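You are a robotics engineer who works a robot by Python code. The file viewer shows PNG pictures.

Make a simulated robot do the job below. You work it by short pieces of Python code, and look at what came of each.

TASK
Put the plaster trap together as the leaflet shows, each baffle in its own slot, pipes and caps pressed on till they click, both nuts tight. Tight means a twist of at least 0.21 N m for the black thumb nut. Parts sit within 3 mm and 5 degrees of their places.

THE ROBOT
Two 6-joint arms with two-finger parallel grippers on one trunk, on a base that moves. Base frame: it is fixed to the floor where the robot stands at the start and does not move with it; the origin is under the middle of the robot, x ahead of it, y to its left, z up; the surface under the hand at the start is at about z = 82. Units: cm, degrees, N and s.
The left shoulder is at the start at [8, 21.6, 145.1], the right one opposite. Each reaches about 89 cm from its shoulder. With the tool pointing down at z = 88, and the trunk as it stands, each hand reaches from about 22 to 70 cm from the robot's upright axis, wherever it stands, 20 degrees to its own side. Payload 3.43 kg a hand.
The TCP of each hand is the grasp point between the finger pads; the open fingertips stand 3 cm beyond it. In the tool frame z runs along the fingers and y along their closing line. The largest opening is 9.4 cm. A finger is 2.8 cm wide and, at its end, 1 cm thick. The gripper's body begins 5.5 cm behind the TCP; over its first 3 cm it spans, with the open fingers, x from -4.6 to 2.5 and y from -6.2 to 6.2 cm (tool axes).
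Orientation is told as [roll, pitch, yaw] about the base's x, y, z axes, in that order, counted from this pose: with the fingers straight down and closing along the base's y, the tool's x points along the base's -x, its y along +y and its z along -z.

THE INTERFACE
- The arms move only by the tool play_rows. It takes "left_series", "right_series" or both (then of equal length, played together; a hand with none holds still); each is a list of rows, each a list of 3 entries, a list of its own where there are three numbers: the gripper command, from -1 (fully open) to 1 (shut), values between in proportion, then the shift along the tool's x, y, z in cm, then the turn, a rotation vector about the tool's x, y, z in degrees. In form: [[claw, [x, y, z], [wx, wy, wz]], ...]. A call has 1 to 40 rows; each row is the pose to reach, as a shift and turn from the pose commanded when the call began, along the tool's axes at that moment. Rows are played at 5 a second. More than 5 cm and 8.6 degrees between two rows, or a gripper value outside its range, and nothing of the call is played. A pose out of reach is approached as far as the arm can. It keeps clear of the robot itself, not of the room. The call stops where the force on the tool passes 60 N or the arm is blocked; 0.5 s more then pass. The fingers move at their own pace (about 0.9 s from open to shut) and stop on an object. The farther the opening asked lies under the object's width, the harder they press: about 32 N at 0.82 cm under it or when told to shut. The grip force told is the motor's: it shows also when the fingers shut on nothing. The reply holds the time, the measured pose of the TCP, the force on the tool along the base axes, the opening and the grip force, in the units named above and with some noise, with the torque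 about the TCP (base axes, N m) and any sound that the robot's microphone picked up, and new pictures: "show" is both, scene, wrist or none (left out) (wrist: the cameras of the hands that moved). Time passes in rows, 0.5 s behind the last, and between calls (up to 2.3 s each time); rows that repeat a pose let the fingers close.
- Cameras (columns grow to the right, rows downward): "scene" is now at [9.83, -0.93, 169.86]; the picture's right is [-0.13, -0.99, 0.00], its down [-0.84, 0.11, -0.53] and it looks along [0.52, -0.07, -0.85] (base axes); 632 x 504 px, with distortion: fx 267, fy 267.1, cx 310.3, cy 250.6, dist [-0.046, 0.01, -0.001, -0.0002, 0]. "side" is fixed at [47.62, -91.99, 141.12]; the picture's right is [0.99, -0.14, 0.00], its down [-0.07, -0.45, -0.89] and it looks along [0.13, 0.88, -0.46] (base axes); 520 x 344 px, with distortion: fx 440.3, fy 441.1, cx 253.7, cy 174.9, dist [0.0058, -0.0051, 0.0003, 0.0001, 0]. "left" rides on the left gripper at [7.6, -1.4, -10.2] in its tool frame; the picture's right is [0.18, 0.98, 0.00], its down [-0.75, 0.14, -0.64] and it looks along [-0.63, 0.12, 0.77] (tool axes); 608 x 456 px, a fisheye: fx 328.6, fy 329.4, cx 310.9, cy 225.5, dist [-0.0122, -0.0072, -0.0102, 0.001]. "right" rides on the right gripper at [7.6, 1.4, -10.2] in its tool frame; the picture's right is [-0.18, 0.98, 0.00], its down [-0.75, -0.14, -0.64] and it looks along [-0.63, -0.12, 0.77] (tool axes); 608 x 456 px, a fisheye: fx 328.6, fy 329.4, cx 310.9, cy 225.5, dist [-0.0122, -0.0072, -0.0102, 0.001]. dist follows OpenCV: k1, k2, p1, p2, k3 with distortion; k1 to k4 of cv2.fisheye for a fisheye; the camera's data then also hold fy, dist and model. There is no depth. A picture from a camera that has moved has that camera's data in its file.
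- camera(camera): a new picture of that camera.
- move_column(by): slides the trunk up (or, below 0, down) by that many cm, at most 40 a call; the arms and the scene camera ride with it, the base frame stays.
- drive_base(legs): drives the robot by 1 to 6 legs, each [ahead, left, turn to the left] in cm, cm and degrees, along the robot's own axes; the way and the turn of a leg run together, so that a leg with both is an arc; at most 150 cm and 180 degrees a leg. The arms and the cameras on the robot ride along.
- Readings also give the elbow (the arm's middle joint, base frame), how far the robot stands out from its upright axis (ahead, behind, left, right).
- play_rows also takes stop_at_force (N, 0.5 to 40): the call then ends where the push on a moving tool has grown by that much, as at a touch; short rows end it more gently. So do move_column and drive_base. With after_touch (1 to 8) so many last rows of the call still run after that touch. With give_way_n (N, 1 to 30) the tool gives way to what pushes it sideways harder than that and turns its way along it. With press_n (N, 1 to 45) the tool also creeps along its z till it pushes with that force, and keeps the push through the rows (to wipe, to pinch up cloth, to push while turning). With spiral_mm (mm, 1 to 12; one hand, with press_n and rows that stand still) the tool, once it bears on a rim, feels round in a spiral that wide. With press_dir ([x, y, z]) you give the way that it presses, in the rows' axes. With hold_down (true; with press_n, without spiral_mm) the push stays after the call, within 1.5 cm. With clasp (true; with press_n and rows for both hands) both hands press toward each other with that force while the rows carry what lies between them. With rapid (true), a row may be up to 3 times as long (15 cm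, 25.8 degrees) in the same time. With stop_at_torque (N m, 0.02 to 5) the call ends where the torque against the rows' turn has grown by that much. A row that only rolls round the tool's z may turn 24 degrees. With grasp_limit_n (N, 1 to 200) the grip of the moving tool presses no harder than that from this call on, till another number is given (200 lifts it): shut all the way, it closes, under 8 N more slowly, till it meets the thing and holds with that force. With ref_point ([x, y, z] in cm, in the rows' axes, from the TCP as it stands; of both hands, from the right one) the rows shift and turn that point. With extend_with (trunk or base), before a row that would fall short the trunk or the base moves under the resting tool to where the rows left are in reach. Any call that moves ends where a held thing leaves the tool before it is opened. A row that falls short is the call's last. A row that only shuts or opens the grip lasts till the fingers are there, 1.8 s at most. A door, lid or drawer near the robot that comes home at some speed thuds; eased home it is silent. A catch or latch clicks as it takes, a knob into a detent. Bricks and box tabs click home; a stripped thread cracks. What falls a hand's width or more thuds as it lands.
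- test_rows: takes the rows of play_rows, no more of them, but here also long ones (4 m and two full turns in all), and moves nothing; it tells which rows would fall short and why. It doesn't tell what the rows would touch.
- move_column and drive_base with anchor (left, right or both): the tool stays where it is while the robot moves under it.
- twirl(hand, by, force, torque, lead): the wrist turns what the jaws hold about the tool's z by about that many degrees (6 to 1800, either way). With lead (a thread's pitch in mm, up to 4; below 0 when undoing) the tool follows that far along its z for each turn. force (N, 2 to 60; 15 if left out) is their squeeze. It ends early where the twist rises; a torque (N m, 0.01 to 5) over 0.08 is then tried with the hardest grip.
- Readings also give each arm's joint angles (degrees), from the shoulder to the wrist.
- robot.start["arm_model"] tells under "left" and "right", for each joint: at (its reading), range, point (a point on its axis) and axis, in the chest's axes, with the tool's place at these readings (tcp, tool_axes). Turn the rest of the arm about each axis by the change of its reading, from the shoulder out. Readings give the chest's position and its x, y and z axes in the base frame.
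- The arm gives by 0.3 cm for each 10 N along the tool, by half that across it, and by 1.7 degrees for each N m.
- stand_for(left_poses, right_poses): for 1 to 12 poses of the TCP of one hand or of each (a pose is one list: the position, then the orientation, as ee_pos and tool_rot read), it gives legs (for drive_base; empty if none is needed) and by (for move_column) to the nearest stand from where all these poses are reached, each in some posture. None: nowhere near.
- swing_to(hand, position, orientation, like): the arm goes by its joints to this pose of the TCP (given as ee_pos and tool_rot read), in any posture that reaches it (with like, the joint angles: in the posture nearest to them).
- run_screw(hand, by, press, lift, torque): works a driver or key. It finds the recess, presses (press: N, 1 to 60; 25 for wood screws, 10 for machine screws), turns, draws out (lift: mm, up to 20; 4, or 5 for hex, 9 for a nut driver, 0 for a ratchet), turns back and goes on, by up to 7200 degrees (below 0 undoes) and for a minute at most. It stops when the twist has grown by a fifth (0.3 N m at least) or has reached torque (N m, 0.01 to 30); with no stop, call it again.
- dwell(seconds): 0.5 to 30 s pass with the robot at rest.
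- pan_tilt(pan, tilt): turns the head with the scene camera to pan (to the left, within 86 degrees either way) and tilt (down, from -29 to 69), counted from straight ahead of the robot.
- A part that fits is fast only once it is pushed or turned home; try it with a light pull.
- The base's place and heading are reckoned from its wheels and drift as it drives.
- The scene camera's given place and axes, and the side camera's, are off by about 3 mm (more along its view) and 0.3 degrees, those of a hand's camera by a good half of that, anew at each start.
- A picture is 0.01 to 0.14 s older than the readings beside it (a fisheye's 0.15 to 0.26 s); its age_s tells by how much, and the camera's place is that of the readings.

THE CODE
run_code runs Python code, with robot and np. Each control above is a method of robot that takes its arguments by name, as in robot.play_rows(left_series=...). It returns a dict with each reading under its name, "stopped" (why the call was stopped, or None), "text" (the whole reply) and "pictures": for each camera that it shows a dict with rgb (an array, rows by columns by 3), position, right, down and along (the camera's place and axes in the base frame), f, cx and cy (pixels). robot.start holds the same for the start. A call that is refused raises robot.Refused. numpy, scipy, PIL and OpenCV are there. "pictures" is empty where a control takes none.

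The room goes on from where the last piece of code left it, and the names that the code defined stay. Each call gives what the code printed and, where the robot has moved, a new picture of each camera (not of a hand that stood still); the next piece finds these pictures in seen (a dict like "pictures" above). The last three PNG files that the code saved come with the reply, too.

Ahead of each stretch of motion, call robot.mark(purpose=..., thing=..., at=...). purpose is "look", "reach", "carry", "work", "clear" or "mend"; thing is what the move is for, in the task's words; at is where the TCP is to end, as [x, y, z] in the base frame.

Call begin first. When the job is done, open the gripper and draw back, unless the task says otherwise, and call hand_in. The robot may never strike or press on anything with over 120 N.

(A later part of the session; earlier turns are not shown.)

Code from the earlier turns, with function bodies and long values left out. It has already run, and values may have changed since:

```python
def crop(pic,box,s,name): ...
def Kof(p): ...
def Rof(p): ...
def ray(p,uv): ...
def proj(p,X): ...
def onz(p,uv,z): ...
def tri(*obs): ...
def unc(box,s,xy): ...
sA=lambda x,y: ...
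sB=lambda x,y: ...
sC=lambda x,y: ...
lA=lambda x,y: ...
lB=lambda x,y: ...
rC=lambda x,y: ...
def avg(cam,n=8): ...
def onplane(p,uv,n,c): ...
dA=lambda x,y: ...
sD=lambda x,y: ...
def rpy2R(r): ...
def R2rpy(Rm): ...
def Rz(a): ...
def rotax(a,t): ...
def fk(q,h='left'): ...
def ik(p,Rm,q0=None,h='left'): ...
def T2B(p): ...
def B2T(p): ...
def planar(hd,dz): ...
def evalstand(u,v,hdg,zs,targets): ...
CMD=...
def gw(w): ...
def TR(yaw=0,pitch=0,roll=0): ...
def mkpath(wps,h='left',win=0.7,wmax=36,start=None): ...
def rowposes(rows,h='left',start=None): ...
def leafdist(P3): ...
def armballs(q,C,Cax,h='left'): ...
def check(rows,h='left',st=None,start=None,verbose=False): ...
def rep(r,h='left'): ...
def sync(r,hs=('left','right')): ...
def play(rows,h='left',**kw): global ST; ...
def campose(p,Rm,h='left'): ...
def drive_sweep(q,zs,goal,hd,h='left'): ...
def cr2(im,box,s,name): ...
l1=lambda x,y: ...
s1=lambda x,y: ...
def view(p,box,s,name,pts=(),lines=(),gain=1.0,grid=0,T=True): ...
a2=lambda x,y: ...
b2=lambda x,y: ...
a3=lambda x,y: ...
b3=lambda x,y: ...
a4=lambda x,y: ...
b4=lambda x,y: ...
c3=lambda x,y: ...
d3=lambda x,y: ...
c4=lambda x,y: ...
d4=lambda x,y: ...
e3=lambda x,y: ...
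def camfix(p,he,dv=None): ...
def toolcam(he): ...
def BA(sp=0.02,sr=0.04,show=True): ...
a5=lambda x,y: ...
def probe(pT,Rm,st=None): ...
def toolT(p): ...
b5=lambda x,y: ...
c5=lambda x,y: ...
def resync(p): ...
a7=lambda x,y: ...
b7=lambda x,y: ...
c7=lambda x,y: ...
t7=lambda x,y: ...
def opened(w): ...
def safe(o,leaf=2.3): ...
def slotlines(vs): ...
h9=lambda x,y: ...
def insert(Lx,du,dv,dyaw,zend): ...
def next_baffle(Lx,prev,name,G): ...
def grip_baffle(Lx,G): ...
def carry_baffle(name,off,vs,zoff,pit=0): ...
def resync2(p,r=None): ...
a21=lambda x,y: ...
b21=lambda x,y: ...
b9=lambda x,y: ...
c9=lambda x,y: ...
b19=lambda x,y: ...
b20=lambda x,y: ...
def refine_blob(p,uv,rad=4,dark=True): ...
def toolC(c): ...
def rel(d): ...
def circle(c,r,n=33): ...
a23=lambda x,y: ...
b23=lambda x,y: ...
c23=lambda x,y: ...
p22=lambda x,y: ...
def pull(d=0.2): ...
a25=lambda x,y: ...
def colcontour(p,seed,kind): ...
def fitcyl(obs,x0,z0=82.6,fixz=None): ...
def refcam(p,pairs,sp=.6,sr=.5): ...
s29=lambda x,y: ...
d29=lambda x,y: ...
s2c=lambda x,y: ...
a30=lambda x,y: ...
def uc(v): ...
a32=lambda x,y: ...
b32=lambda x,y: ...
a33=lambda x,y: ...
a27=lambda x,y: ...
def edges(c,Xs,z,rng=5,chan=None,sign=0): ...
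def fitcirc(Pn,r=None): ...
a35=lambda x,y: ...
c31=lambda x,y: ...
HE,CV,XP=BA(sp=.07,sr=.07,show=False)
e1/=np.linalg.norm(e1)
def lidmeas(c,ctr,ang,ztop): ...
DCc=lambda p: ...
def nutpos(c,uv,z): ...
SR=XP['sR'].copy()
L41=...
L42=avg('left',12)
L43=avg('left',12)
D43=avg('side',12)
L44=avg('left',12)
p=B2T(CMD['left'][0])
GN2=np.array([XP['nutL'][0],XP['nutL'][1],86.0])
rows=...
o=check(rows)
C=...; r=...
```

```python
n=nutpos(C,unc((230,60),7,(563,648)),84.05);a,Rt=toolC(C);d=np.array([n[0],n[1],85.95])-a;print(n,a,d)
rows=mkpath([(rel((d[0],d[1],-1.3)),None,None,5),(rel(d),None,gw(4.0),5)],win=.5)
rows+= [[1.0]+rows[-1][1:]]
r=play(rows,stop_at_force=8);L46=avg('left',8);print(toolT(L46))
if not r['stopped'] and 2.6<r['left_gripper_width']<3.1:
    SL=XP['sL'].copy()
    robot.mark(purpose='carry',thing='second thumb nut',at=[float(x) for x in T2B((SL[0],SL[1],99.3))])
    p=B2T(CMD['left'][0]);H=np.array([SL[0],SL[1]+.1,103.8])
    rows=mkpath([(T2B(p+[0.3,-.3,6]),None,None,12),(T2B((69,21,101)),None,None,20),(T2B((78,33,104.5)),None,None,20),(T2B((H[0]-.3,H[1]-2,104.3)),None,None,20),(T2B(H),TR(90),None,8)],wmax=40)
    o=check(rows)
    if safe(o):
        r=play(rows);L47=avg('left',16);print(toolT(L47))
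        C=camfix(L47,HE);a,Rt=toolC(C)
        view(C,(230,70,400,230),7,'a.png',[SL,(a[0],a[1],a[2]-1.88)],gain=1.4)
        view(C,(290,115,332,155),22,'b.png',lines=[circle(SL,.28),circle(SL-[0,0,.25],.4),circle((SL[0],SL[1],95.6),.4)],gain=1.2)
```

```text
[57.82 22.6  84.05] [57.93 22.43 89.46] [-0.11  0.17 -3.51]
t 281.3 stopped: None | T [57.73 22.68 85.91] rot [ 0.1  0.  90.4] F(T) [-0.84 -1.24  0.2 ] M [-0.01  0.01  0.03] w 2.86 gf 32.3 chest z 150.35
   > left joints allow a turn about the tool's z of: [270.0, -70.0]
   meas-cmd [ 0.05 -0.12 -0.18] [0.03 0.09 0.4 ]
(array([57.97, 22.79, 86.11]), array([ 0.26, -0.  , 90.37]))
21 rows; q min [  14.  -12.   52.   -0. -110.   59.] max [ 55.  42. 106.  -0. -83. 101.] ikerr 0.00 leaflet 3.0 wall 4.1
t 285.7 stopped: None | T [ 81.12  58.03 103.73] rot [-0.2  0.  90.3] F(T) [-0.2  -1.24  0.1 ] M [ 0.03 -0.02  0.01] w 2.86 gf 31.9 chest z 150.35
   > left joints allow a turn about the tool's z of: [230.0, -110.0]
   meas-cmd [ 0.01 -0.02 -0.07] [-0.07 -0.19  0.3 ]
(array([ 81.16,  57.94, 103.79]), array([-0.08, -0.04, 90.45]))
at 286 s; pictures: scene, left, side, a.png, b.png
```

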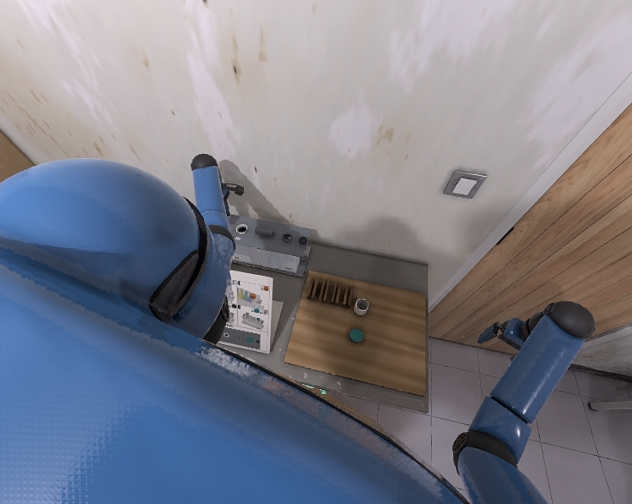

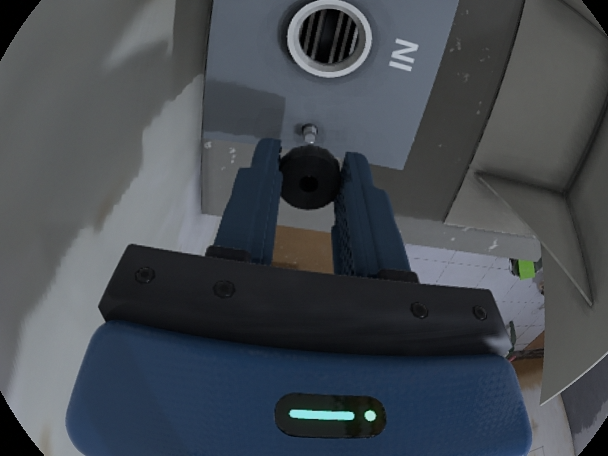

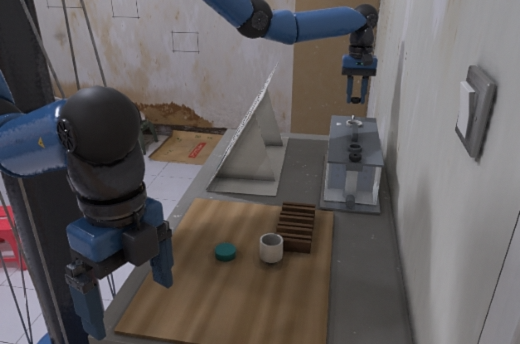

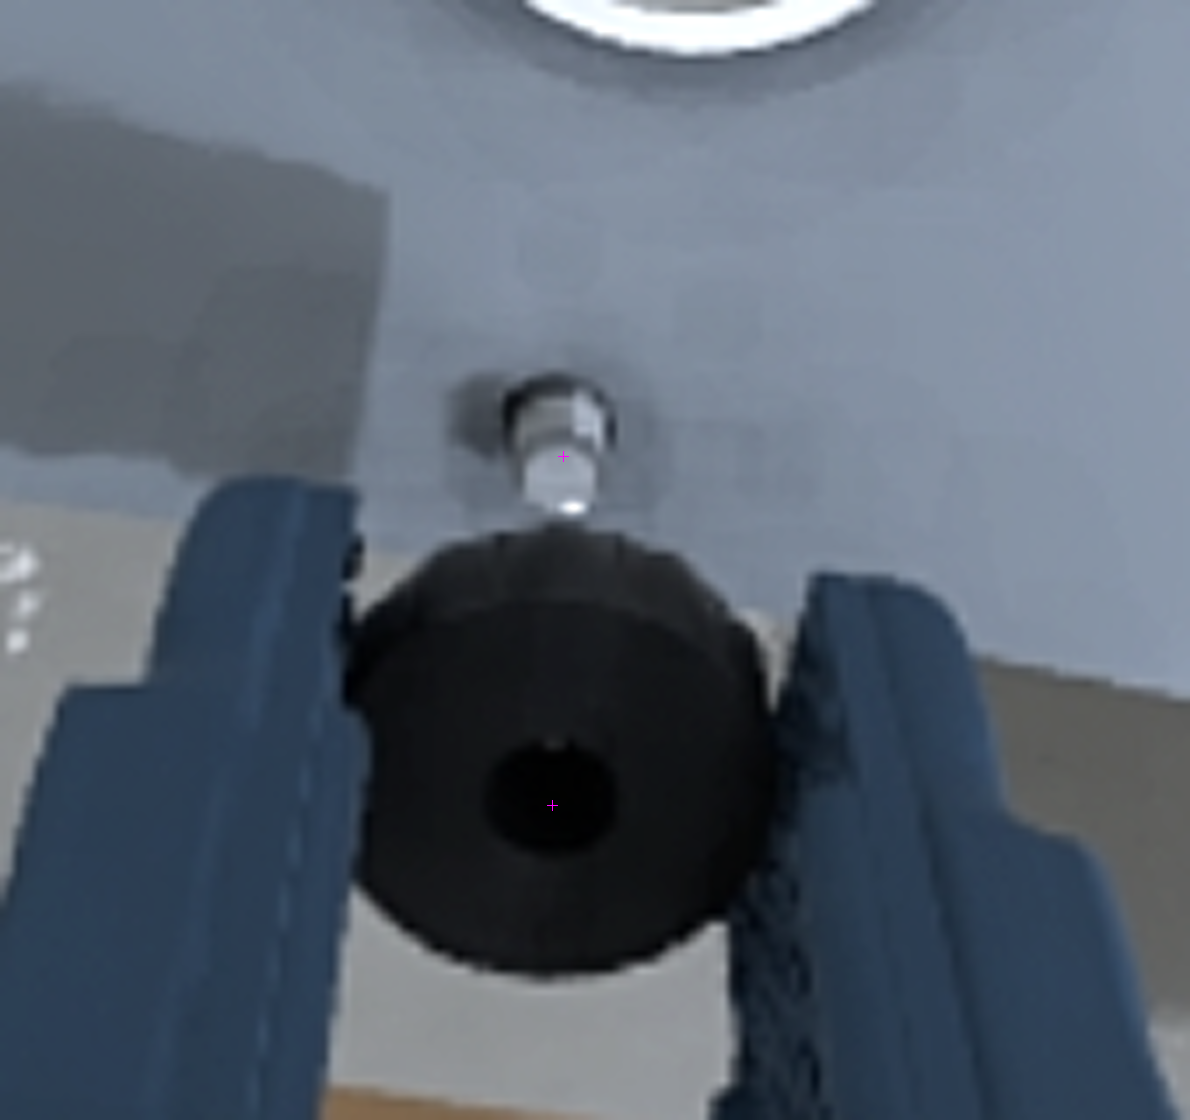

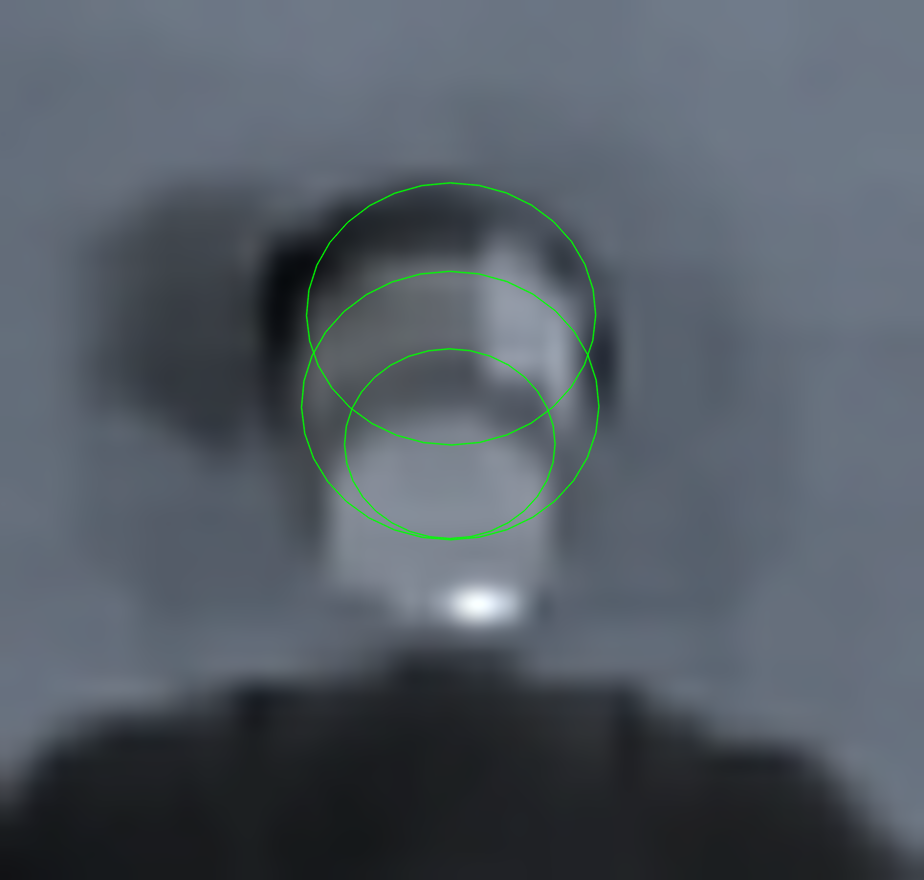

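```python
Pn=edges(C,circle((81.15,52.0,96.25),2.22,72),96.25,rng=5,sign=0);print(fitcirc(Pn),len(Pn))
s=B2T(onz(C,unc((290,115),22,(440,513)),96.48));n=B2T(onz(C,unc((230,70),7,(551,797)),a[2]-1.93));d=s-n;print(s,n,a,d)
print('hole',B2T(onz(C,unc((290,115),22,(440,345)),95.58)))
```

```text
(array([81.2 , 52.14,  2.23]), np.float64(0.005784031714700433)) 57
[81.09 58.15 96.48] [ 81.16  57.91 101.87] [ 81.16  57.94 103.8 ] [-0.08  0.24 -5.39]
hole [81.11 58.05 95.58]
at 286 s; pictures: none, as the robot has not moved
```

```python
d=np.array([-.06,.22])
rows=mkpath([(rel((d[0],d[1],-2.0)),None,None,2.5),(rel((d[0],d[1],-3.5)),None,None,2.5),(rel((d[0],d[1],-5.0)),None,None,1.2)],win=.3)
r=play(rows,stop_at_force=3);L48=avg('left',12);print(toolT(L48))
C=camfix(L48,HE);a,Rt=toolC(C)
view(C,(230,90,400,250),7,'a.png',[(a[0],a[1],a[2]-1.93)],gain=1.8)
```

```text
t 288.5 stopped: stopped in row 11 (left hand): the force on the tool changed by as much as was asked; the commanded pose now lies on the row's line, as far along as the tool got | T [81.09 58.22 99.9 ] rot [-0.2  0.  90.3] F(T) [-0.83  0.24  0.6 ] M [-0.03  0.02 -0.01] w 2.86 gf 31.9 chest z 150.35
   > left joints allow a turn about the tool's z of: [230.0, -110.0]
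   > stopped in row 11 (left hand): the force on the tool changed by as much as was asked; the commanded pose now lies on the row's line, as far along as the tool got
   meas-cmd [0. 0. 0.] [0. 0. 0.]
(array([81.02, 58.2 , 99.94]), array([-0.08,  0.05, 90.39]))
at 289 s; pictures: scene, left, side, a.png
```

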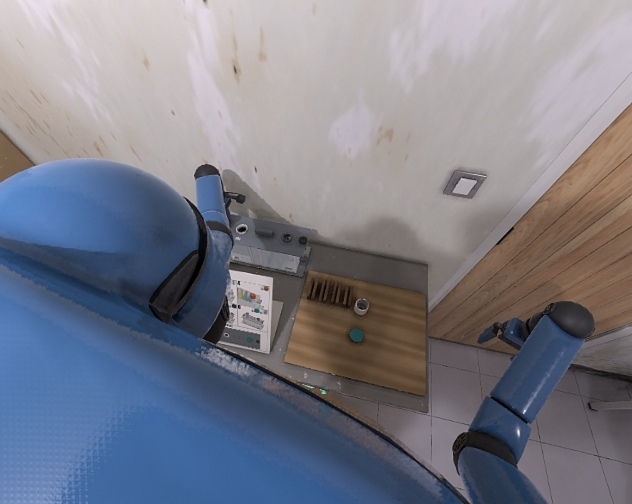

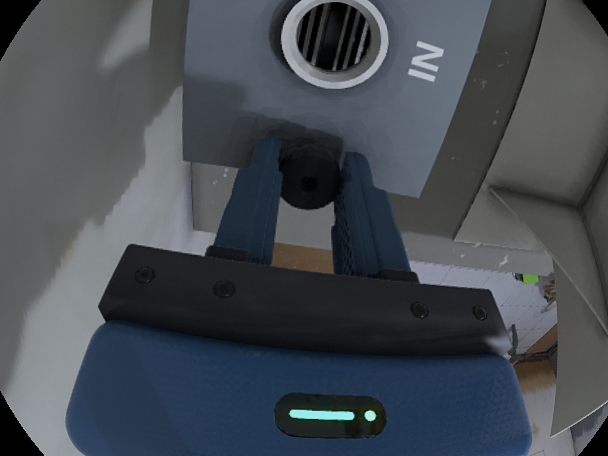

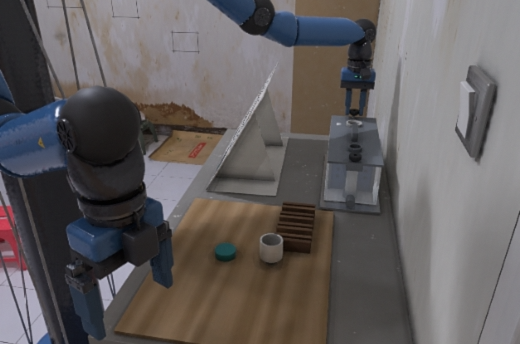

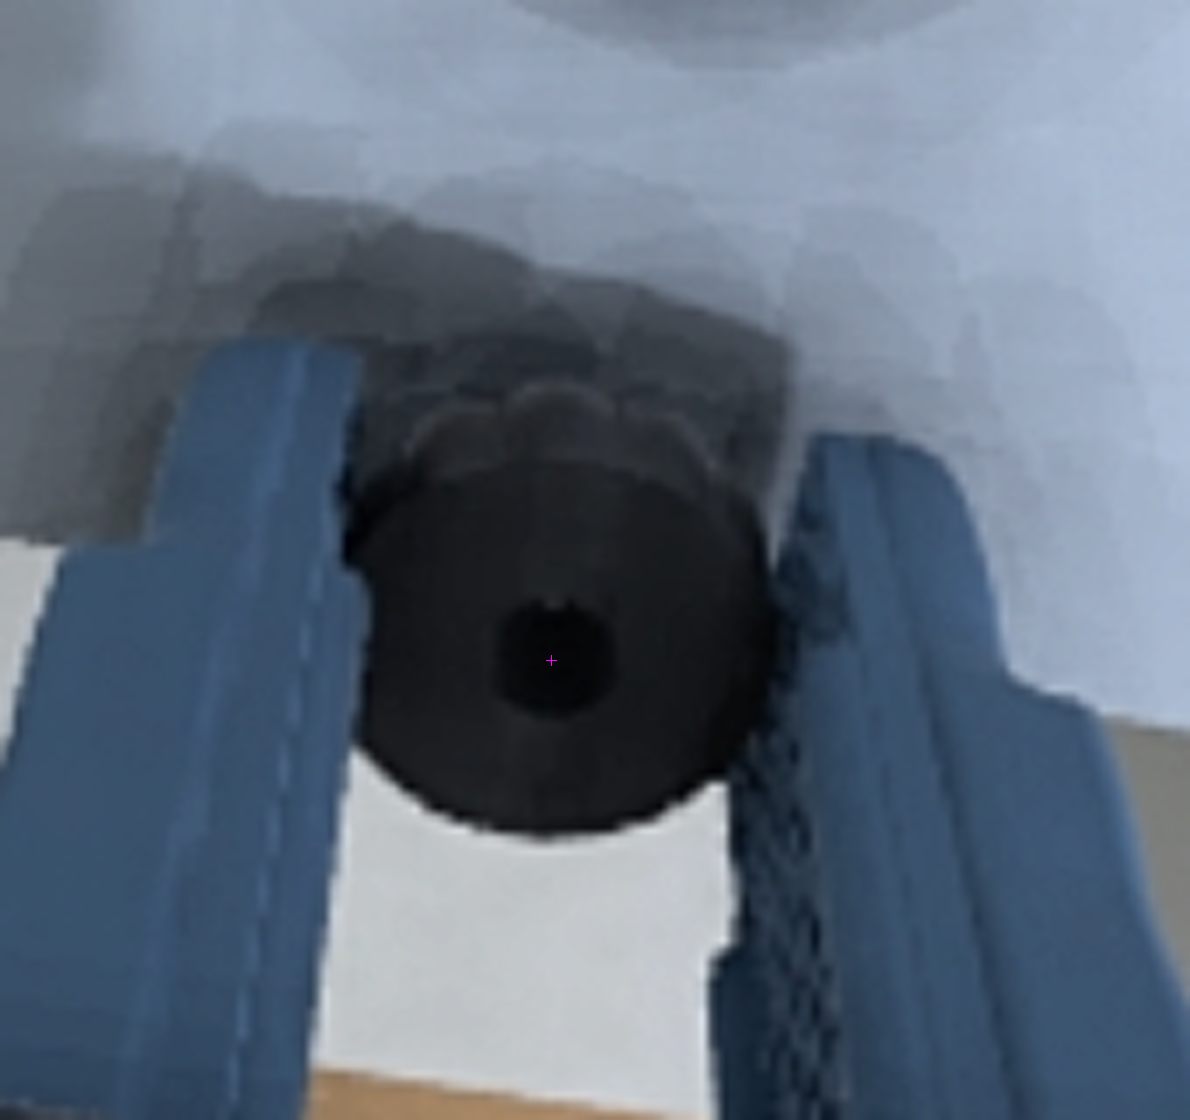

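```python
Pn=edges(C,circle((81.15,52.1,96.25),2.22,72),96.25,rng=5,sign=0);x,e=fitcirc(Pn);print(x,e,len(Pn),'tool',a,'tool-ring',a[:2]-x[:2])
C47=camfix(L47,HE);a47=toolC(C47)[0]
for zz in (96.0,96.25,96.5):
    print(zz,fitcirc(edges(C47,circle((81.15,52.1,zz),2.22,72),zz,rng=5))[0]-[a47[0],a47[1],0],fitcirc(edges(C,circle((81.15,52.1,zz),2.22,72),zz,rng=5))[0]-[a[0],a[1],0])
# lid end and side edges
for c,aa in ((C47,a47),(C,a)):
    Pe=edges(c,[(u,59.6,95.58) for u in np.r_[np.linspace(75.2,77.5,12),np.linspace(85,87.2,12)]],95.58,rng=5);Ps=edges(c,[(74.55,v,95.58) for v in np.linspace(52,59,20)],95.58,rng=5)
    print('end',np.median(Pe[:12,1])-aa[1],np.median(Pe[12:,1])-aa[1],'side',np.median(Ps[:,0])-aa[0])
print('lid corner vs hole',(XP['lidcorner2']-XP['lidhole2'])@e1,(XP['lidcorner']-XP['lidhole'])@e1)
C42=camfix(L42,HE);a42=toolC(C42)[0];C41=camfix(L41,HE);a41=toolC(C41)[0]
for c,aa in ((C41,a41),(C42,a42)):
    Pe=edges(c,[(u,26.45,95.58) for u in np.linspace(75.5,79.5,20)],95.58,rng=6);Ps=edges(c,[(74.75,v,95.58) for v in np.linspace(27,33,20)],95.58,rng=5)
    print('R end',np.median(Pe[:,1])-aa[1],'side',np.median(Ps[:,0])-aa[0],aa)
```

```text
[81.11 51.97  2.24] 0.004768322865954522 56 tool [81.03 58.2  99.94] tool-ring [-0.09  6.23]
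96.0 [ 0.02 -5.76  2.27] [ 0.07 -6.2   2.28]
96.25 [ 0.04 -5.79  2.24] [ 0.09 -6.23  2.24]
96.5 [ 0.06 -5.82  2.21] [ 0.11 -6.26  2.2 ]
end 1.599652384805161 1.6748906953680205 side -6.614285976704593
end 1.169641057767052 1.213867646308728 side -6.554143916797571
lid corner vs hole -1.4706423860087245 1.4017813941604045
R end -1.4763435553381399 side -6.567410465490482 [ 81.41  27.78 103.76]
R end -1.5787075295228945 side -6.561851538853816 [81.29 27.86 99.28]
at 289 s; pictures: none, as the robot has not moved
```

```python
resync2(L48)
robot.mark(purpose='mend',thing='second thumb nut',at=[float(x) for x in rel((.04,-.18,-.6))])
rows=mkpath([(rel((.04,-.18,.12)),None,None,1.0),(rel((.04,-.18,-1.0)),None,None,1.0)],win=.2)
r=play(rows,stop_at_force=3);L49=avg('left',12);print(toolT(L49))
C=camfix(L49,HE);a,Rt=toolC(C)
Pn=edges(C,circle((81.15,52.0,96.25),2.22,72),96.25,rng=5,sign=0);x,e=fitcirc(Pn);print(x,e,len(Pn),'tool',a,'tool-ring',a[:2]-x[:2])
```

```text
t 290.3 stopped: stopped in row 6 (left hand): the force on the tool changed by as much as was asked; the commanded pose now lies on the row's line, as far along as the tool got | T [81.07 57.82 99.4 ] rot [-0.2  0.  90.3] F(T) [-0.36 -1.71  1.  ] M [-0.01  0.06 -0.03] w 2.86 gf 32.0 chest z 150.35
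   > left joints allow a turn about the tool's z of: [230.0, -110.0]
   > stopped in row 6 (left hand): the force on the tool changed by as much as was asked; the commanded pose now lies on the row's line, as far along as the tool got
   meas-cmd [0. 0. 0.] [0. 0. 0.]
(array([81.09, 58.  , 99.4 ]), array([-0.01,  0.03, 90.35]))
[81.18 52.04  2.23] 0.0036513639636657214 58 tool [81.09 58.   99.4 ] tool-ring [-0.09  5.96]
at 290 s; pictures: scene, left, side
```

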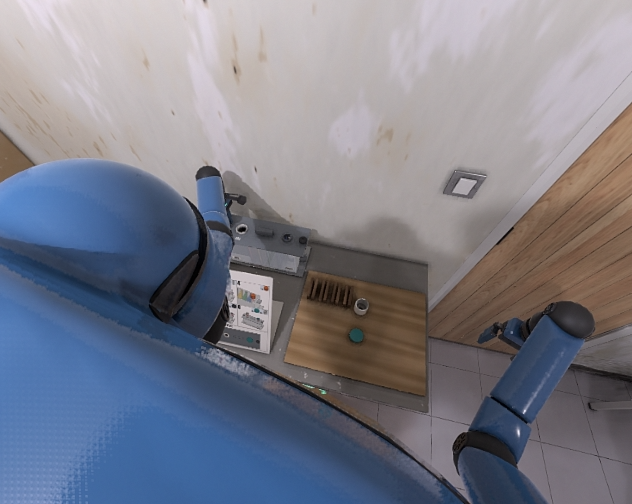

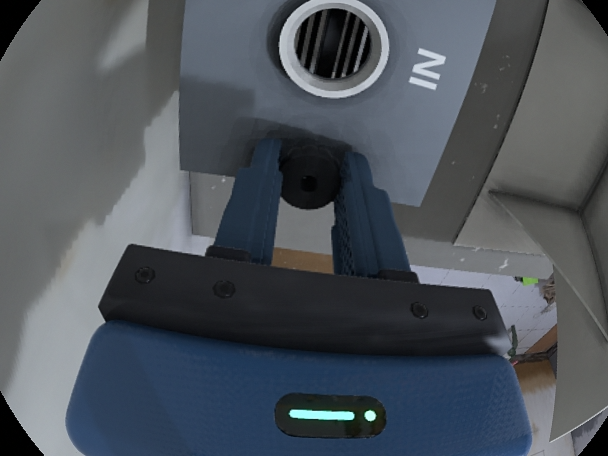

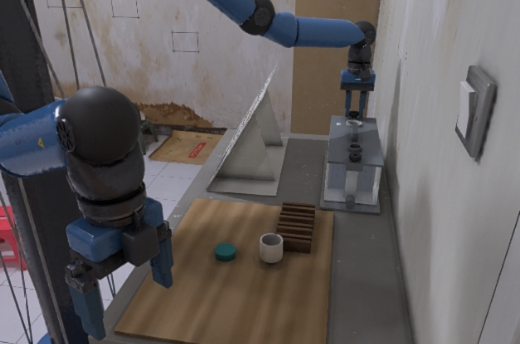

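```python
robot.mark(purpose='work',thing='second thumb nut',at=[float(x) for x in T2B(np.array([81.08,57.9,99.0]))])
r=robot.twirl(hand='left',by=1800,force=15,torque=0.3,lead=1.25); ST=r; rep(r)
print(r['text'])
```

```text
t 350.3 stopped: None | T [80.95 57.86 98.98] rot [  -0.1   -0.6 -120.4] F(T) [ 0.16 -0.16 -0.5 ] M [ 0.04  0.01 -0.01] w 4.47 gf 0.1 chest z 150.35
   > fingers rolled: 1110.0
   > strokes: 7
clock: 350.3
left_ee_pos: [95.48, 28.02, 98.98]
left_tool_rot: [-0.1, -0.6, -139.6]
left_ft_force: [0.1, -0.2, -0.5]
left_mean force: [-0.19, 0.02, -0.26]
left_wrist_torque: [0.04, 0.0, -0.01]
left_gripper_width: 4.47
left_gripper_force: 0.1
left_joint angles: [55.4, 44.3, 0.0, 38.7, 0.3, -83.6, -151.3]
left_elbow: [65.25, 21.8, 127.06]
right_ee_pos: [39.35, -49.8, 105.31]
right_tool_rot: [0.0, -0.1, -43.8]
right_ft_force: [-0.9, -0.6, 0.5]
right_mean force: [0.04, 0.26, -0.06]
right_wrist_torque: [-0.01, -0.02, -0.03]
right_gripper_width: 9.38
right_gripper_force: 0.0
right_joint angles: [4.3, 20.1, 0.0, 91.5, 0.0, -111.7, -4.3]
right_elbow: [18.62, -26.83, 117.76]
trunk travel left (down, up): [-83.5, 0.5]
robot x, y, heading: [17.37, 6.08, -43.8]
stands out: [59.3, 40.5, 80.5, 37.2]
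chest position: [17.28, 6.1, 150.35]
chest axes: [[0.7223, -0.6916, -0.0002], [0.6916, 0.7223, -0.0001], [0.0002, -0.0001, 1.0]]
head pan, tilt: [38.0, 55.0]
fingers rolled: 1110.0
strokes: 7
at 350 s; pictures: scene, left, side
```

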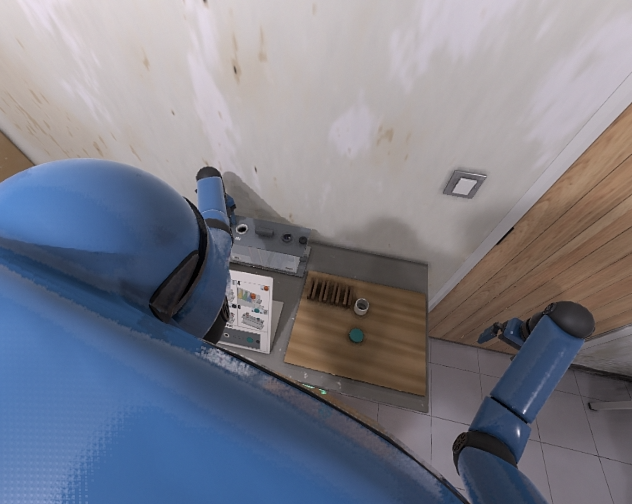

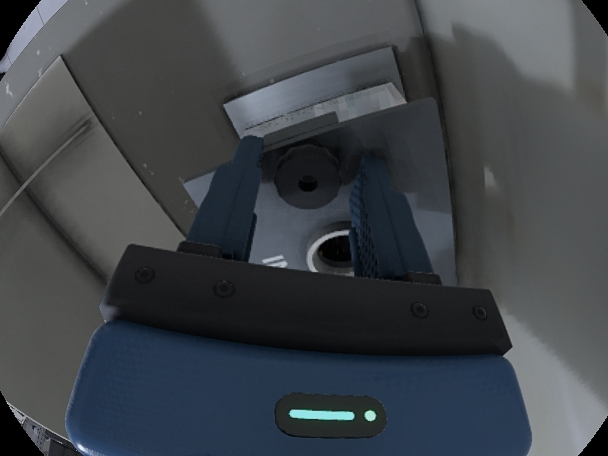

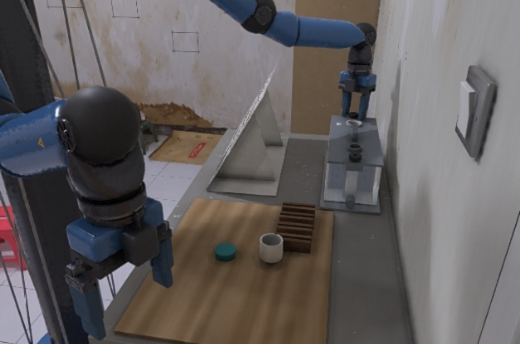

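```python
r=robot.twirl(hand='left',by=900,force=15,torque=0.3,lead=1.25); ST=r; rep(r)
print(r['text'][:600])
```

```text
t 384.1 stopped: the twist at the wrist rose to the torque asked for | T [80.96 57.93 98.97] rot [ -0.6  -0.3 -73.5] F(T) [-0.1   0.28  0.6 ] M [-0.02 -0.02  0.01] w 4.49 gf 0.1 chest z 150.35
   > fingers rolled: 327.0
   > strokes: 4
   > stopped: the twist at the wrist rose to the torque asked for
clock: 384.1
left_ee_pos: [95.51, 28.08, 98.97]
left_tool_rot: [-0.6, -0.3, -92.7]
left_ft_force: [0.0, 0.3, 0.6]
left_mean force: [0.52, 0.26, -0.32]
left_wrist_torque: [-0.02, -0.01, 0.01]
left_gripper_width: 4.49
left_gripper_force: 0.1
left_joint angles: [55.5, 44.3, 0.0, 38.6, 0.1, -83.5, -104.4]
left_elbow: [65.25, 21.8, 127.06]
right_ee_pos: [39.34, -49.8, 105.31]
right_tool_rot: [0.0, -0.1, -43.8]
right_ft_force: [-0.1, -0.7, -0.3]
right_mean force: [-0.23, 0.06, -0.02]
right_wrist_torque: [0.02, 0.01, 0.01]
right_gripper_width: 9.38
right_gripper_force: 0.0
right_joint angles: [4.3, 2
at 384 s; pictures: scene, left, side
```

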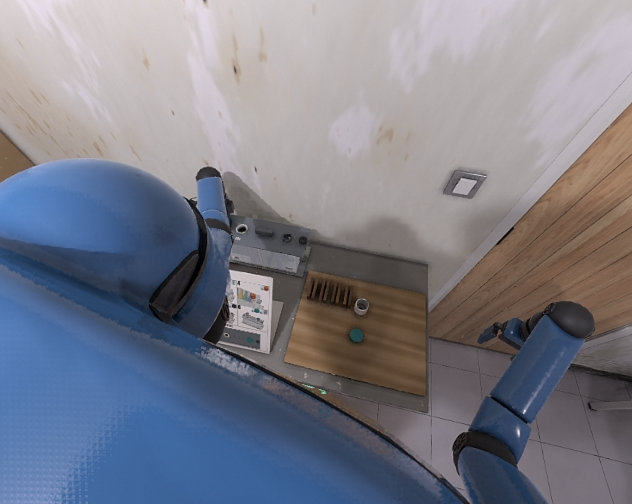

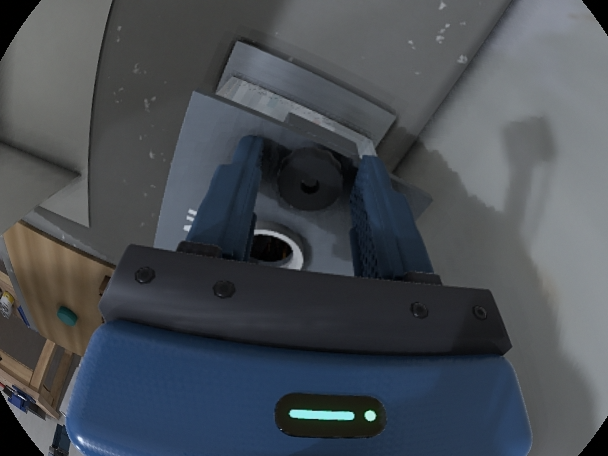

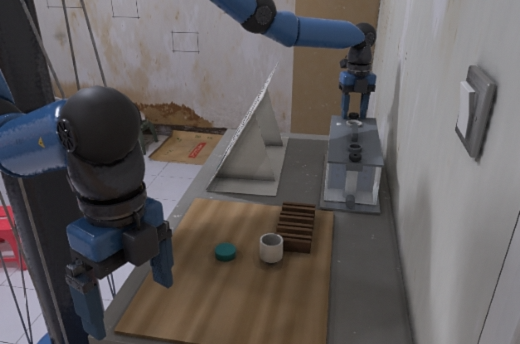

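```python
Lx=avg('left',4); C=camfix(Lx,HE)
view(C,(240,110,380,250),6,'a.png',gain=2.0)
print(XP)
print(CMD['left'])
```

```text
{'bF': array([74.84, 12.16, 94.36]), 'rF': array([74.81, 16.66, 94.36]), 'gF': array([74.79, 21.22, 94.45]), 'yF': array([74.92,  7.64, 94.32]), 'yN': array([63.08,  7.6 , 94.28]), 'bN': array([63.06, 12.11, 94.3 ]), 'sR': array([81.33, 27.92, 96.47]), 'sL': array([81.1 , 57.94, 96.48]), 'blk': array([83.33, 26.43, 94.93]), 'rib4a': array([87.27, 35.68, 94.17]), 'rib4b': array([87.27, 36.98, 94.2 ]), 'corner': array([87.97, 29.36, 94.86]), 'lidhole': array([ 74.54, -13.63,  83.31]), 'lidcorner': array([76.57, -7.19, 83.41]), 'collar': array([ 68.46, -13.17,  84.13]), 'pipe': array([70.59,  4.11, 92.44]), 'spot1': array([79.25,  6.01, 81.72]), 'spot2': array([69.15, 45.2 , 81.83]), 'spot3': array([69.38, 39.79, 81.88]), 'spot4': array([67.55, 46.61, 81.9 ]), 'spot5': array([71.71, 45.1 , 81.83]), 'spot6': array([70.79, 37.24, 81.87]), 'spot7': array([90.86, 67.13, 81.92]), 'plateR': array([73.9 , 26.36, 82.5 ]), 'plateL': array([73.57, 59.24, 82.69]), 'blkLa': array([83.03, 56.54, 93.6 ]), 'blkLb': array([79.17, 56.57, 93.56]), 'ledge': array([85.94, 55.69, 88.15]), 'rib1a': array([87.12, 46.78, 94.29]), 'rib1b': array([87.19, 48.11, 94.28]), 'rib2b': array([87.15, 44.38, 94.26]), 'n4a': array([75.94, 35.62, 94.24]), 'n4b': array([75.96, 37.01, 94.19]), 'n3a': array([75.91, 39.34, 94.24]), 'n3b': array([75.91, 40.69, 94.18]), 'n2a': array([75.88, 43.02, 94.32]), 'n2b': array([75.86, 44.33, 94.29]), 'n1b': array([75.87, 48.01, 94.25]), 'cornerFL': array([87.81, 56.54, 94.73]), 'cornerNL': array([74.53, 56.49, 94.95]), 'blkR2': array([79.39, 26.42, 94.93]), 'blkL2': array([79.11, 59.36, 94.97]), 'sock': array([81.3 , 32.87, 84.49]), 'nutR': array([71.56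, -0.34, 84.05]), 'nutL': array([57.8 , 22.63, 84.06]), 'cup': array([65.15,  2.44, 87.81]), 'cornerNR': array([74.74, 29.26, 94.88]), 'lidcorner2': array([43.83, -4.07, 83.24]), 'spotE': array([39.03,  5.48, 81.39]), 'lidhole2': array([ 44.66, -10.71,  83.32]), 'INring': array([ 50.62, -11.27,  83.96])}
[array([95.58, 27.94, 99.4 ]), array([[-0.32, -0.95,  0.  ],
       [-0.95,  0.32, -0.  ],
       [ 0.  , -0.  , -1.  ]]), 1.0]
at 384 s; pictures: a.png
```

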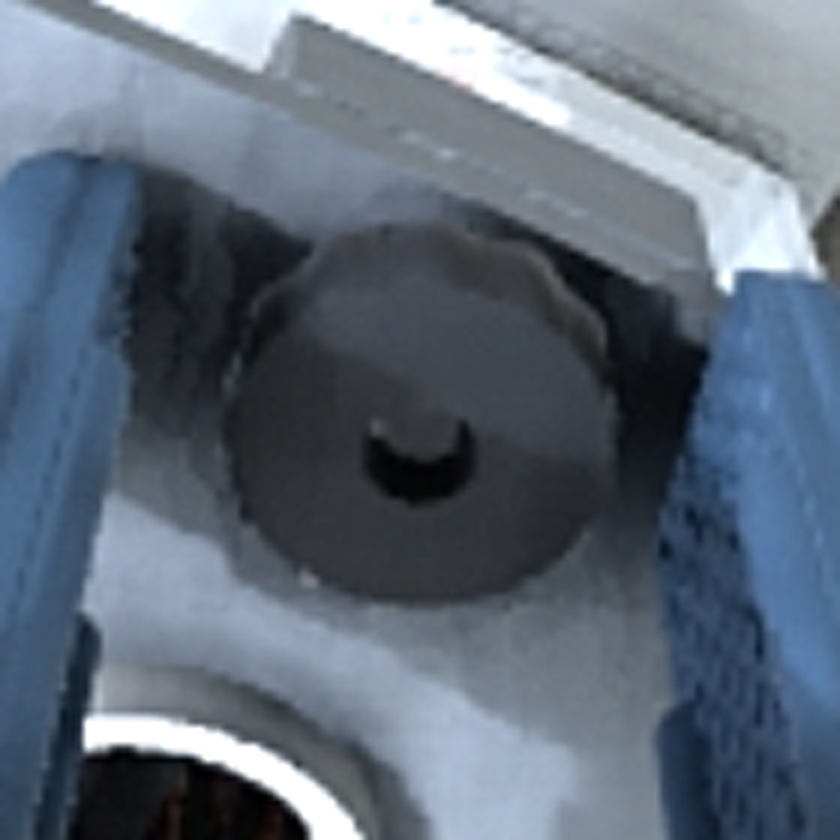

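```python
resync2(Lx); CMD['left'][2]=gw(4.45)
print(B2T(CMD['left'][0]))
robot.mark(purpose='clear',thing='second thumb nut',at=[float(x) for x in T2B(np.array([80.9,56.5,105.0]))])
rows=mkpath([(rel((0,0,2.2)),None,None,8),(T2B(np.array([80.9,56.5,105.0])),TR(-85,0,0),gw(6.8),10)],win=.5)
o=check(rows)
if safe(o): r=play(rows)
```

```text
[80.94 57.94 98.99]
6 rows; q min [  54.   40.   39.   -0.  -98. -115.] max [  56.   44.   58.    0.  -84. -104.] ikerr 0.00 leaflet 10.2 wall 4.3
t 386.1 stopped: None | T [ 80.94  56.35 104.9 ] rot [ -0.1   0.  -84.9] F(T) [ 0.67 -0.4  -0.2 ] M [0.03 0.02 0.02] w 7.07 gf 0.1 chest z 150.35
   > left joints allow a turn about the tool's z of: [50.0, -280.0]
   meas-cmd [ 0.04 -0.15 -0.1 ] [0.02 0.1  0.1 ]
at 386 s; pictures: scene, left, side
```

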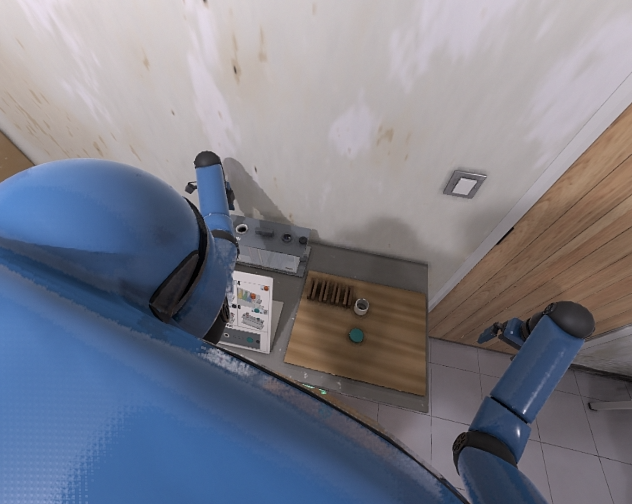

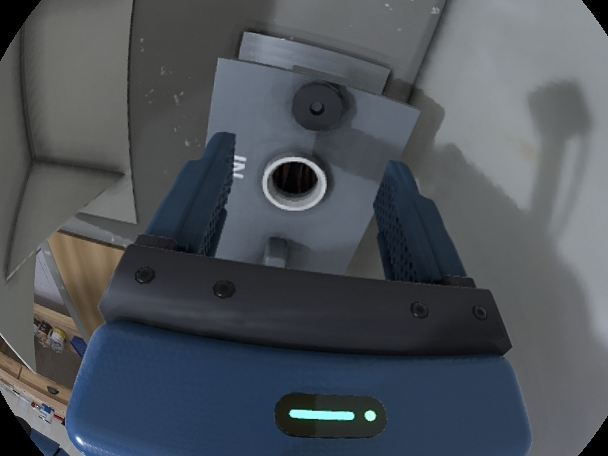

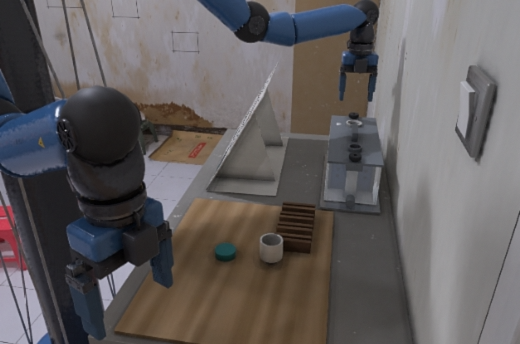

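```python
Lring=avg('left',5); C=camfix(Lring,HE); print(toolT(Lring))
view(C,(240,70,370,220),6,'a.png',lines=[circle((81.17,52.0,96.25),2.23),circle((81.1,57.94,97.0),1.5)],gain=1.2)
```

```text
(array([ 80.91,  56.44, 105.04]), array([ -0.17,   0.1 , -85.  ]))
at 386 s; pictures: a.png
```

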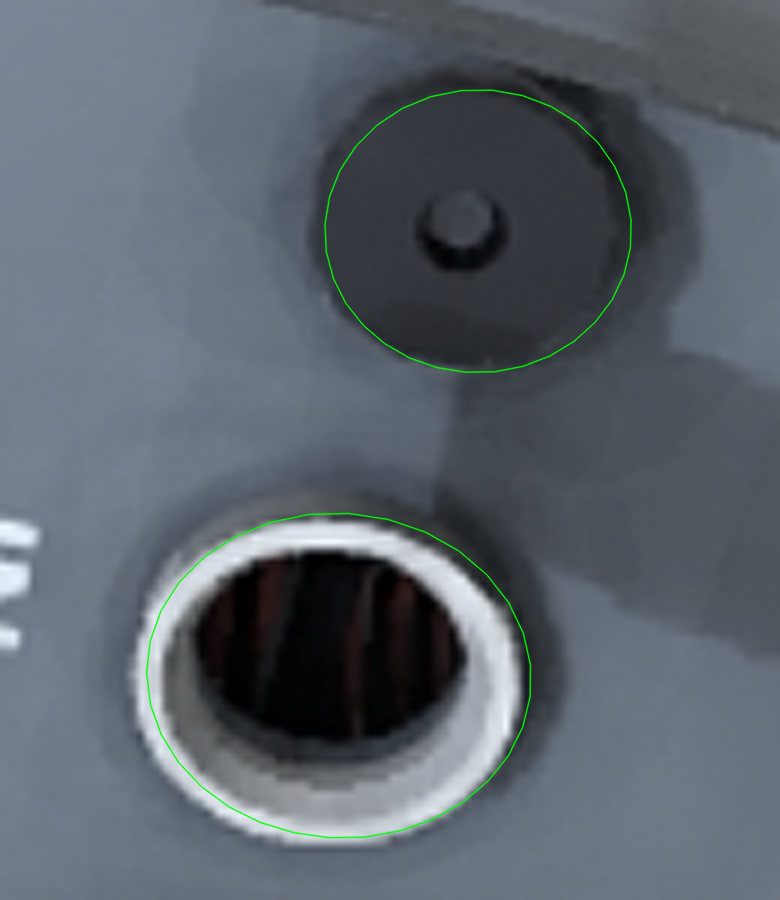

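```python
for z in (96.15,96.25,96.35):
    Pn=edges(C,circle((81.05,51.93,z),2.23,73),z,rng=2.5); print(z,len(Pn),fitcirc(Pn))
print('nut bore',B2T(onz(C,unc((240,70),6,(461,229)),97.0)))
Sx=avg('side',6)
view(Sx,(200,215,320,280),8,'b.png',gain=1.5)
for y in (-90,0):
    probe((65.16,2.42,89),TR(y,0,0)); probe((65.16,2.42,95),TR(y,0,0)); probe((72,20,105),TR(y,0,0))
```

```text
96.15 72 (array([81.06, 51.79,  2.25]), np.float64(0.012060519696399652))
96.25 73 (array([81.05, 51.86,  2.24]), np.float64(0.01186234359607008))
96.35 73 (array([81.04, 51.92,  2.22]), np.float64(0.01231628144574115))
nut bore [80.93 57.95 97.  ]
[65.16  2.42 89.  ] q [-12.  13.  73.  -0. -85. -54.] err 0.00 leaf 13.8 (ball 2)
[65.16  2.42 95.  ] q [-12.  12.  85.   0. -96. -54.] err 0.00 leaf 14.3 (ball 2)
[ 72  20 105] q [  14.   13.  101.   -0. -114.  -79.] err 0.00 leaf 7.4 (ball 2)
[65.16  2.42 89.  ] q [-12.  13.  73.  -0. -85.  36.] err 0.00 leaf 13.8 (ball 2)
[65.16  2.42 95.  ] q [-12.  12.  85.   0. -96.  36.] err 0.00 leaf 14.3 (ball 2)
[ 72  20 105] q [  14.   13.  101.   -0. -114.   11.] err 0.00 leaf 7.4 (ball 2)
at 386 s; pictures: b.png
```

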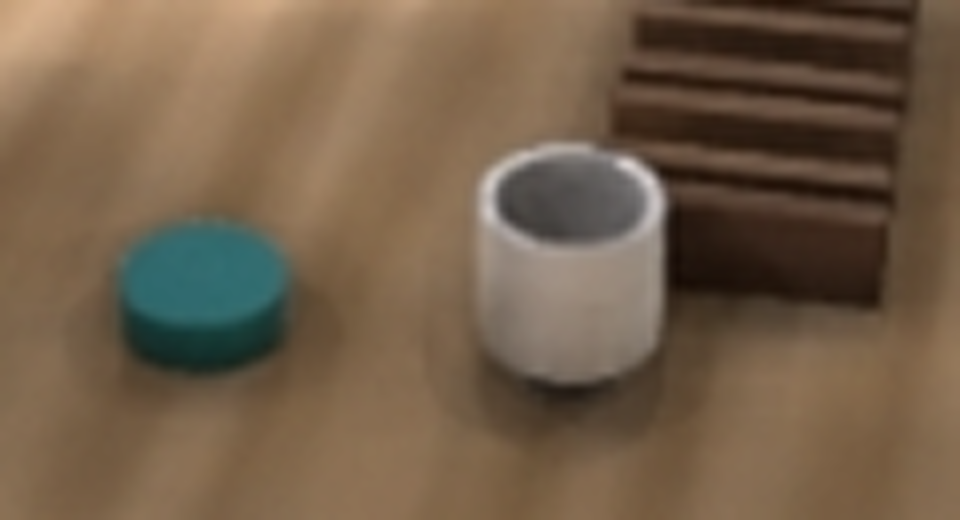

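```python
RING=np.array([81.05,51.9,96.25])
robot.mark(purpose='reach',thing='white inlet pipe',at=[float(x) for x in T2B(np.array([65.16,2.42,88.6]))])
R9=TR(-90,0,0)
rows=mkpath([(T2B(np.array([76,28,103.8])),R9,None,22),(T2B(np.array([65.8,4.2,96.0])),None,None,20),(T2B(np.array([65.12,2.42,94.5])),None,None,10),(T2B(np.array([65.12,2.42,92.3])),None,None,6)],win=.7)
o=check(rows)
if safe(o): r=play(rows)
```

```text
20 rows; q min [ -12.   10.   58.   -0. -110. -115.] max [ 54.  40.  95.   0. -92. -54.] ikerr 0.00 leaflet 4.6 wall 4.3
t 390.3 stopped: None | T [65.47  2.38 92.25] rot [  0.1   0.1 -90. ] F(T) [ 0.31  0.64 -0.1 ] M [ 0.03 -0.02 -0.02] w 6.78 gf 0.1 chest z 150.35
   > left joints allow a turn about the tool's z of: [110.0, -220.0]
   meas-cmd [ 0.35 -0.04 -0.05] [ 0.06 -0.13 -0.  ]
at 390 s; pictures: scene, left, side
```

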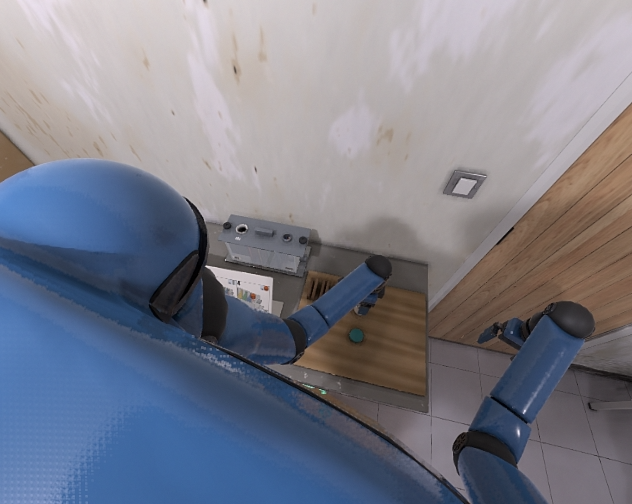

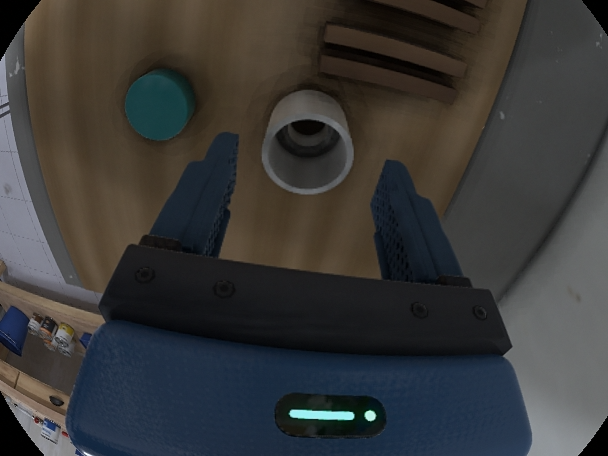

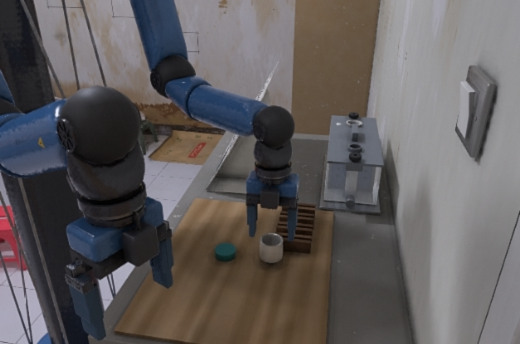

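```python
Lcup=avg('left',5); C=camfix(Lcup,HE); print(toolT(Lcup),B2T(CMD['left'][0]))
view(C,(250,75,370,205),7,'a.png',lines=[circle((65.16,2.42,87.8),2.3)],gain=1.8)
view(C,(110,55,210,155),7,'b.png',lines=[circle((55.27,2.41,84.3),2.23)],gain=2.2)
for z in (87.6,87.8,88.0):
    Pn=edges(C,circle((65.16,2.42,z),2.3,73),z,rng=4,chan=(-.5,0,1)); print(z,len(Pn),fitcirc(Pn))
```

```text
(array([65.3 ,  2.5 , 92.29]), array([  0.21,   0.13, -89.89])) [65.12  2.42 92.3 ]
87.6 57 (array([65.23,  2.42,  2.37]), np.float64(0.0179865213276873))
87.8 65 (array([65.22,  2.38,  2.23]), np.float64(0.048189686933210574))
88.0 67 (array([65.21,  2.48,  2.2 ]), np.float64(0.04689434853205654))
at 390 s; pictures: a.png, b.png
```

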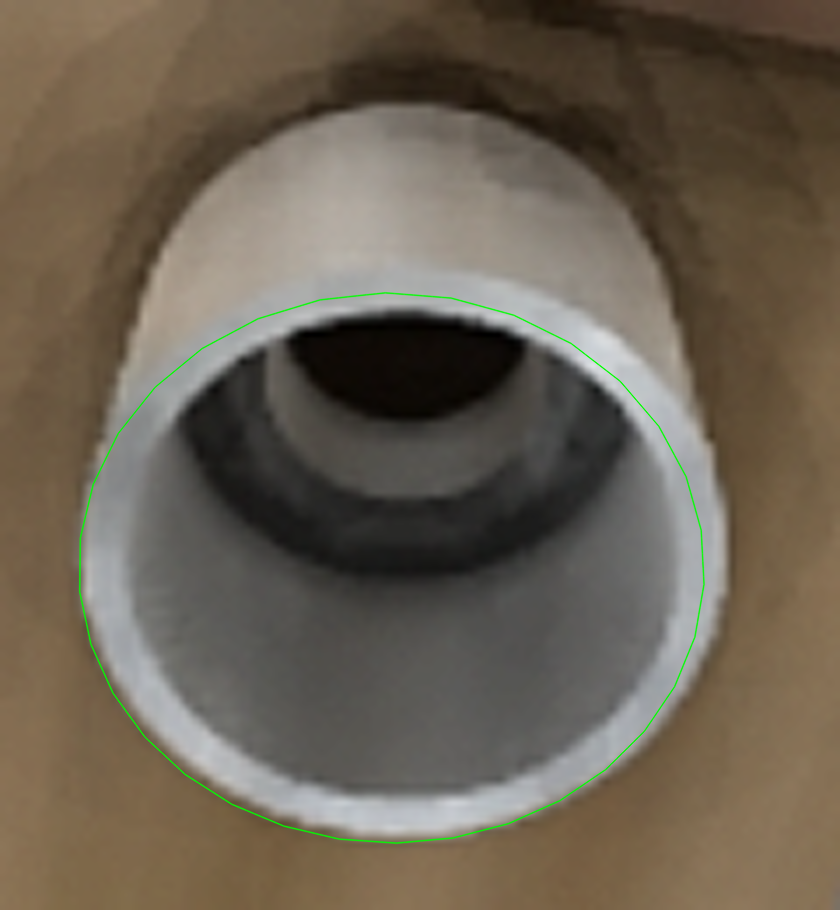

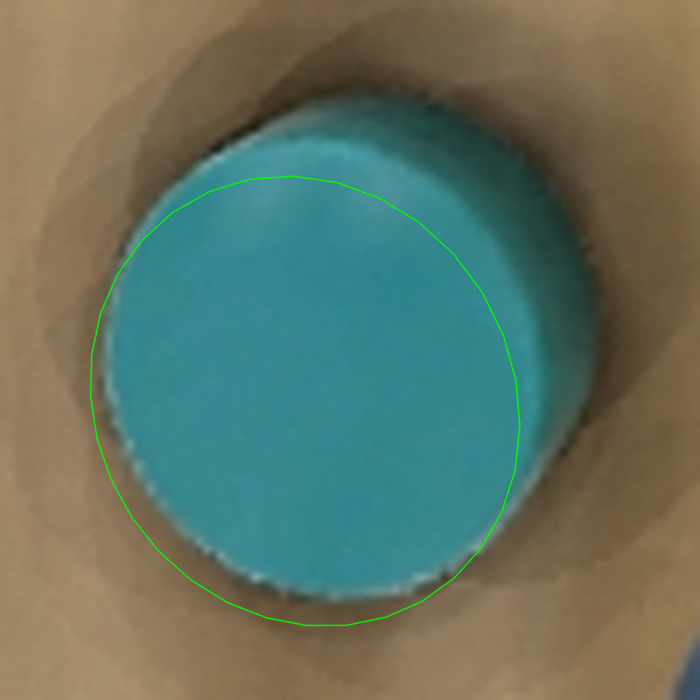

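```python
rows=mkpath([(rel((-0.05,0.0,-3.8)),None,gw(5.9),7)],win=.5)
rows+= [[1.0]+rows[-1][1:]]
o=check(rows)
if safe(o): r=play(rows)
```

```text
7 rows; q min [-12.  12.  72.   0. -91. -54.] max [-12.  13.  80.   0. -84. -54.] ikerr 0.00 leaflet 13.8 wall 20.1
t 392.9 stopped: None | T [65.21  2.34 88.48] rot [  0.   0. -90.] F(T) [ 0.1 -0.6 -0.3] M [-0.04 -0.    0.  ] w 4.59 gf 32.2 chest z 150.35
   > left joints allow a turn about the tool's z of: [110.0, -220.0]
   meas-cmd [ 0.14 -0.08 -0.02] [ 0. -0. -0.]
at 393 s; pictures: scene, left, side
```

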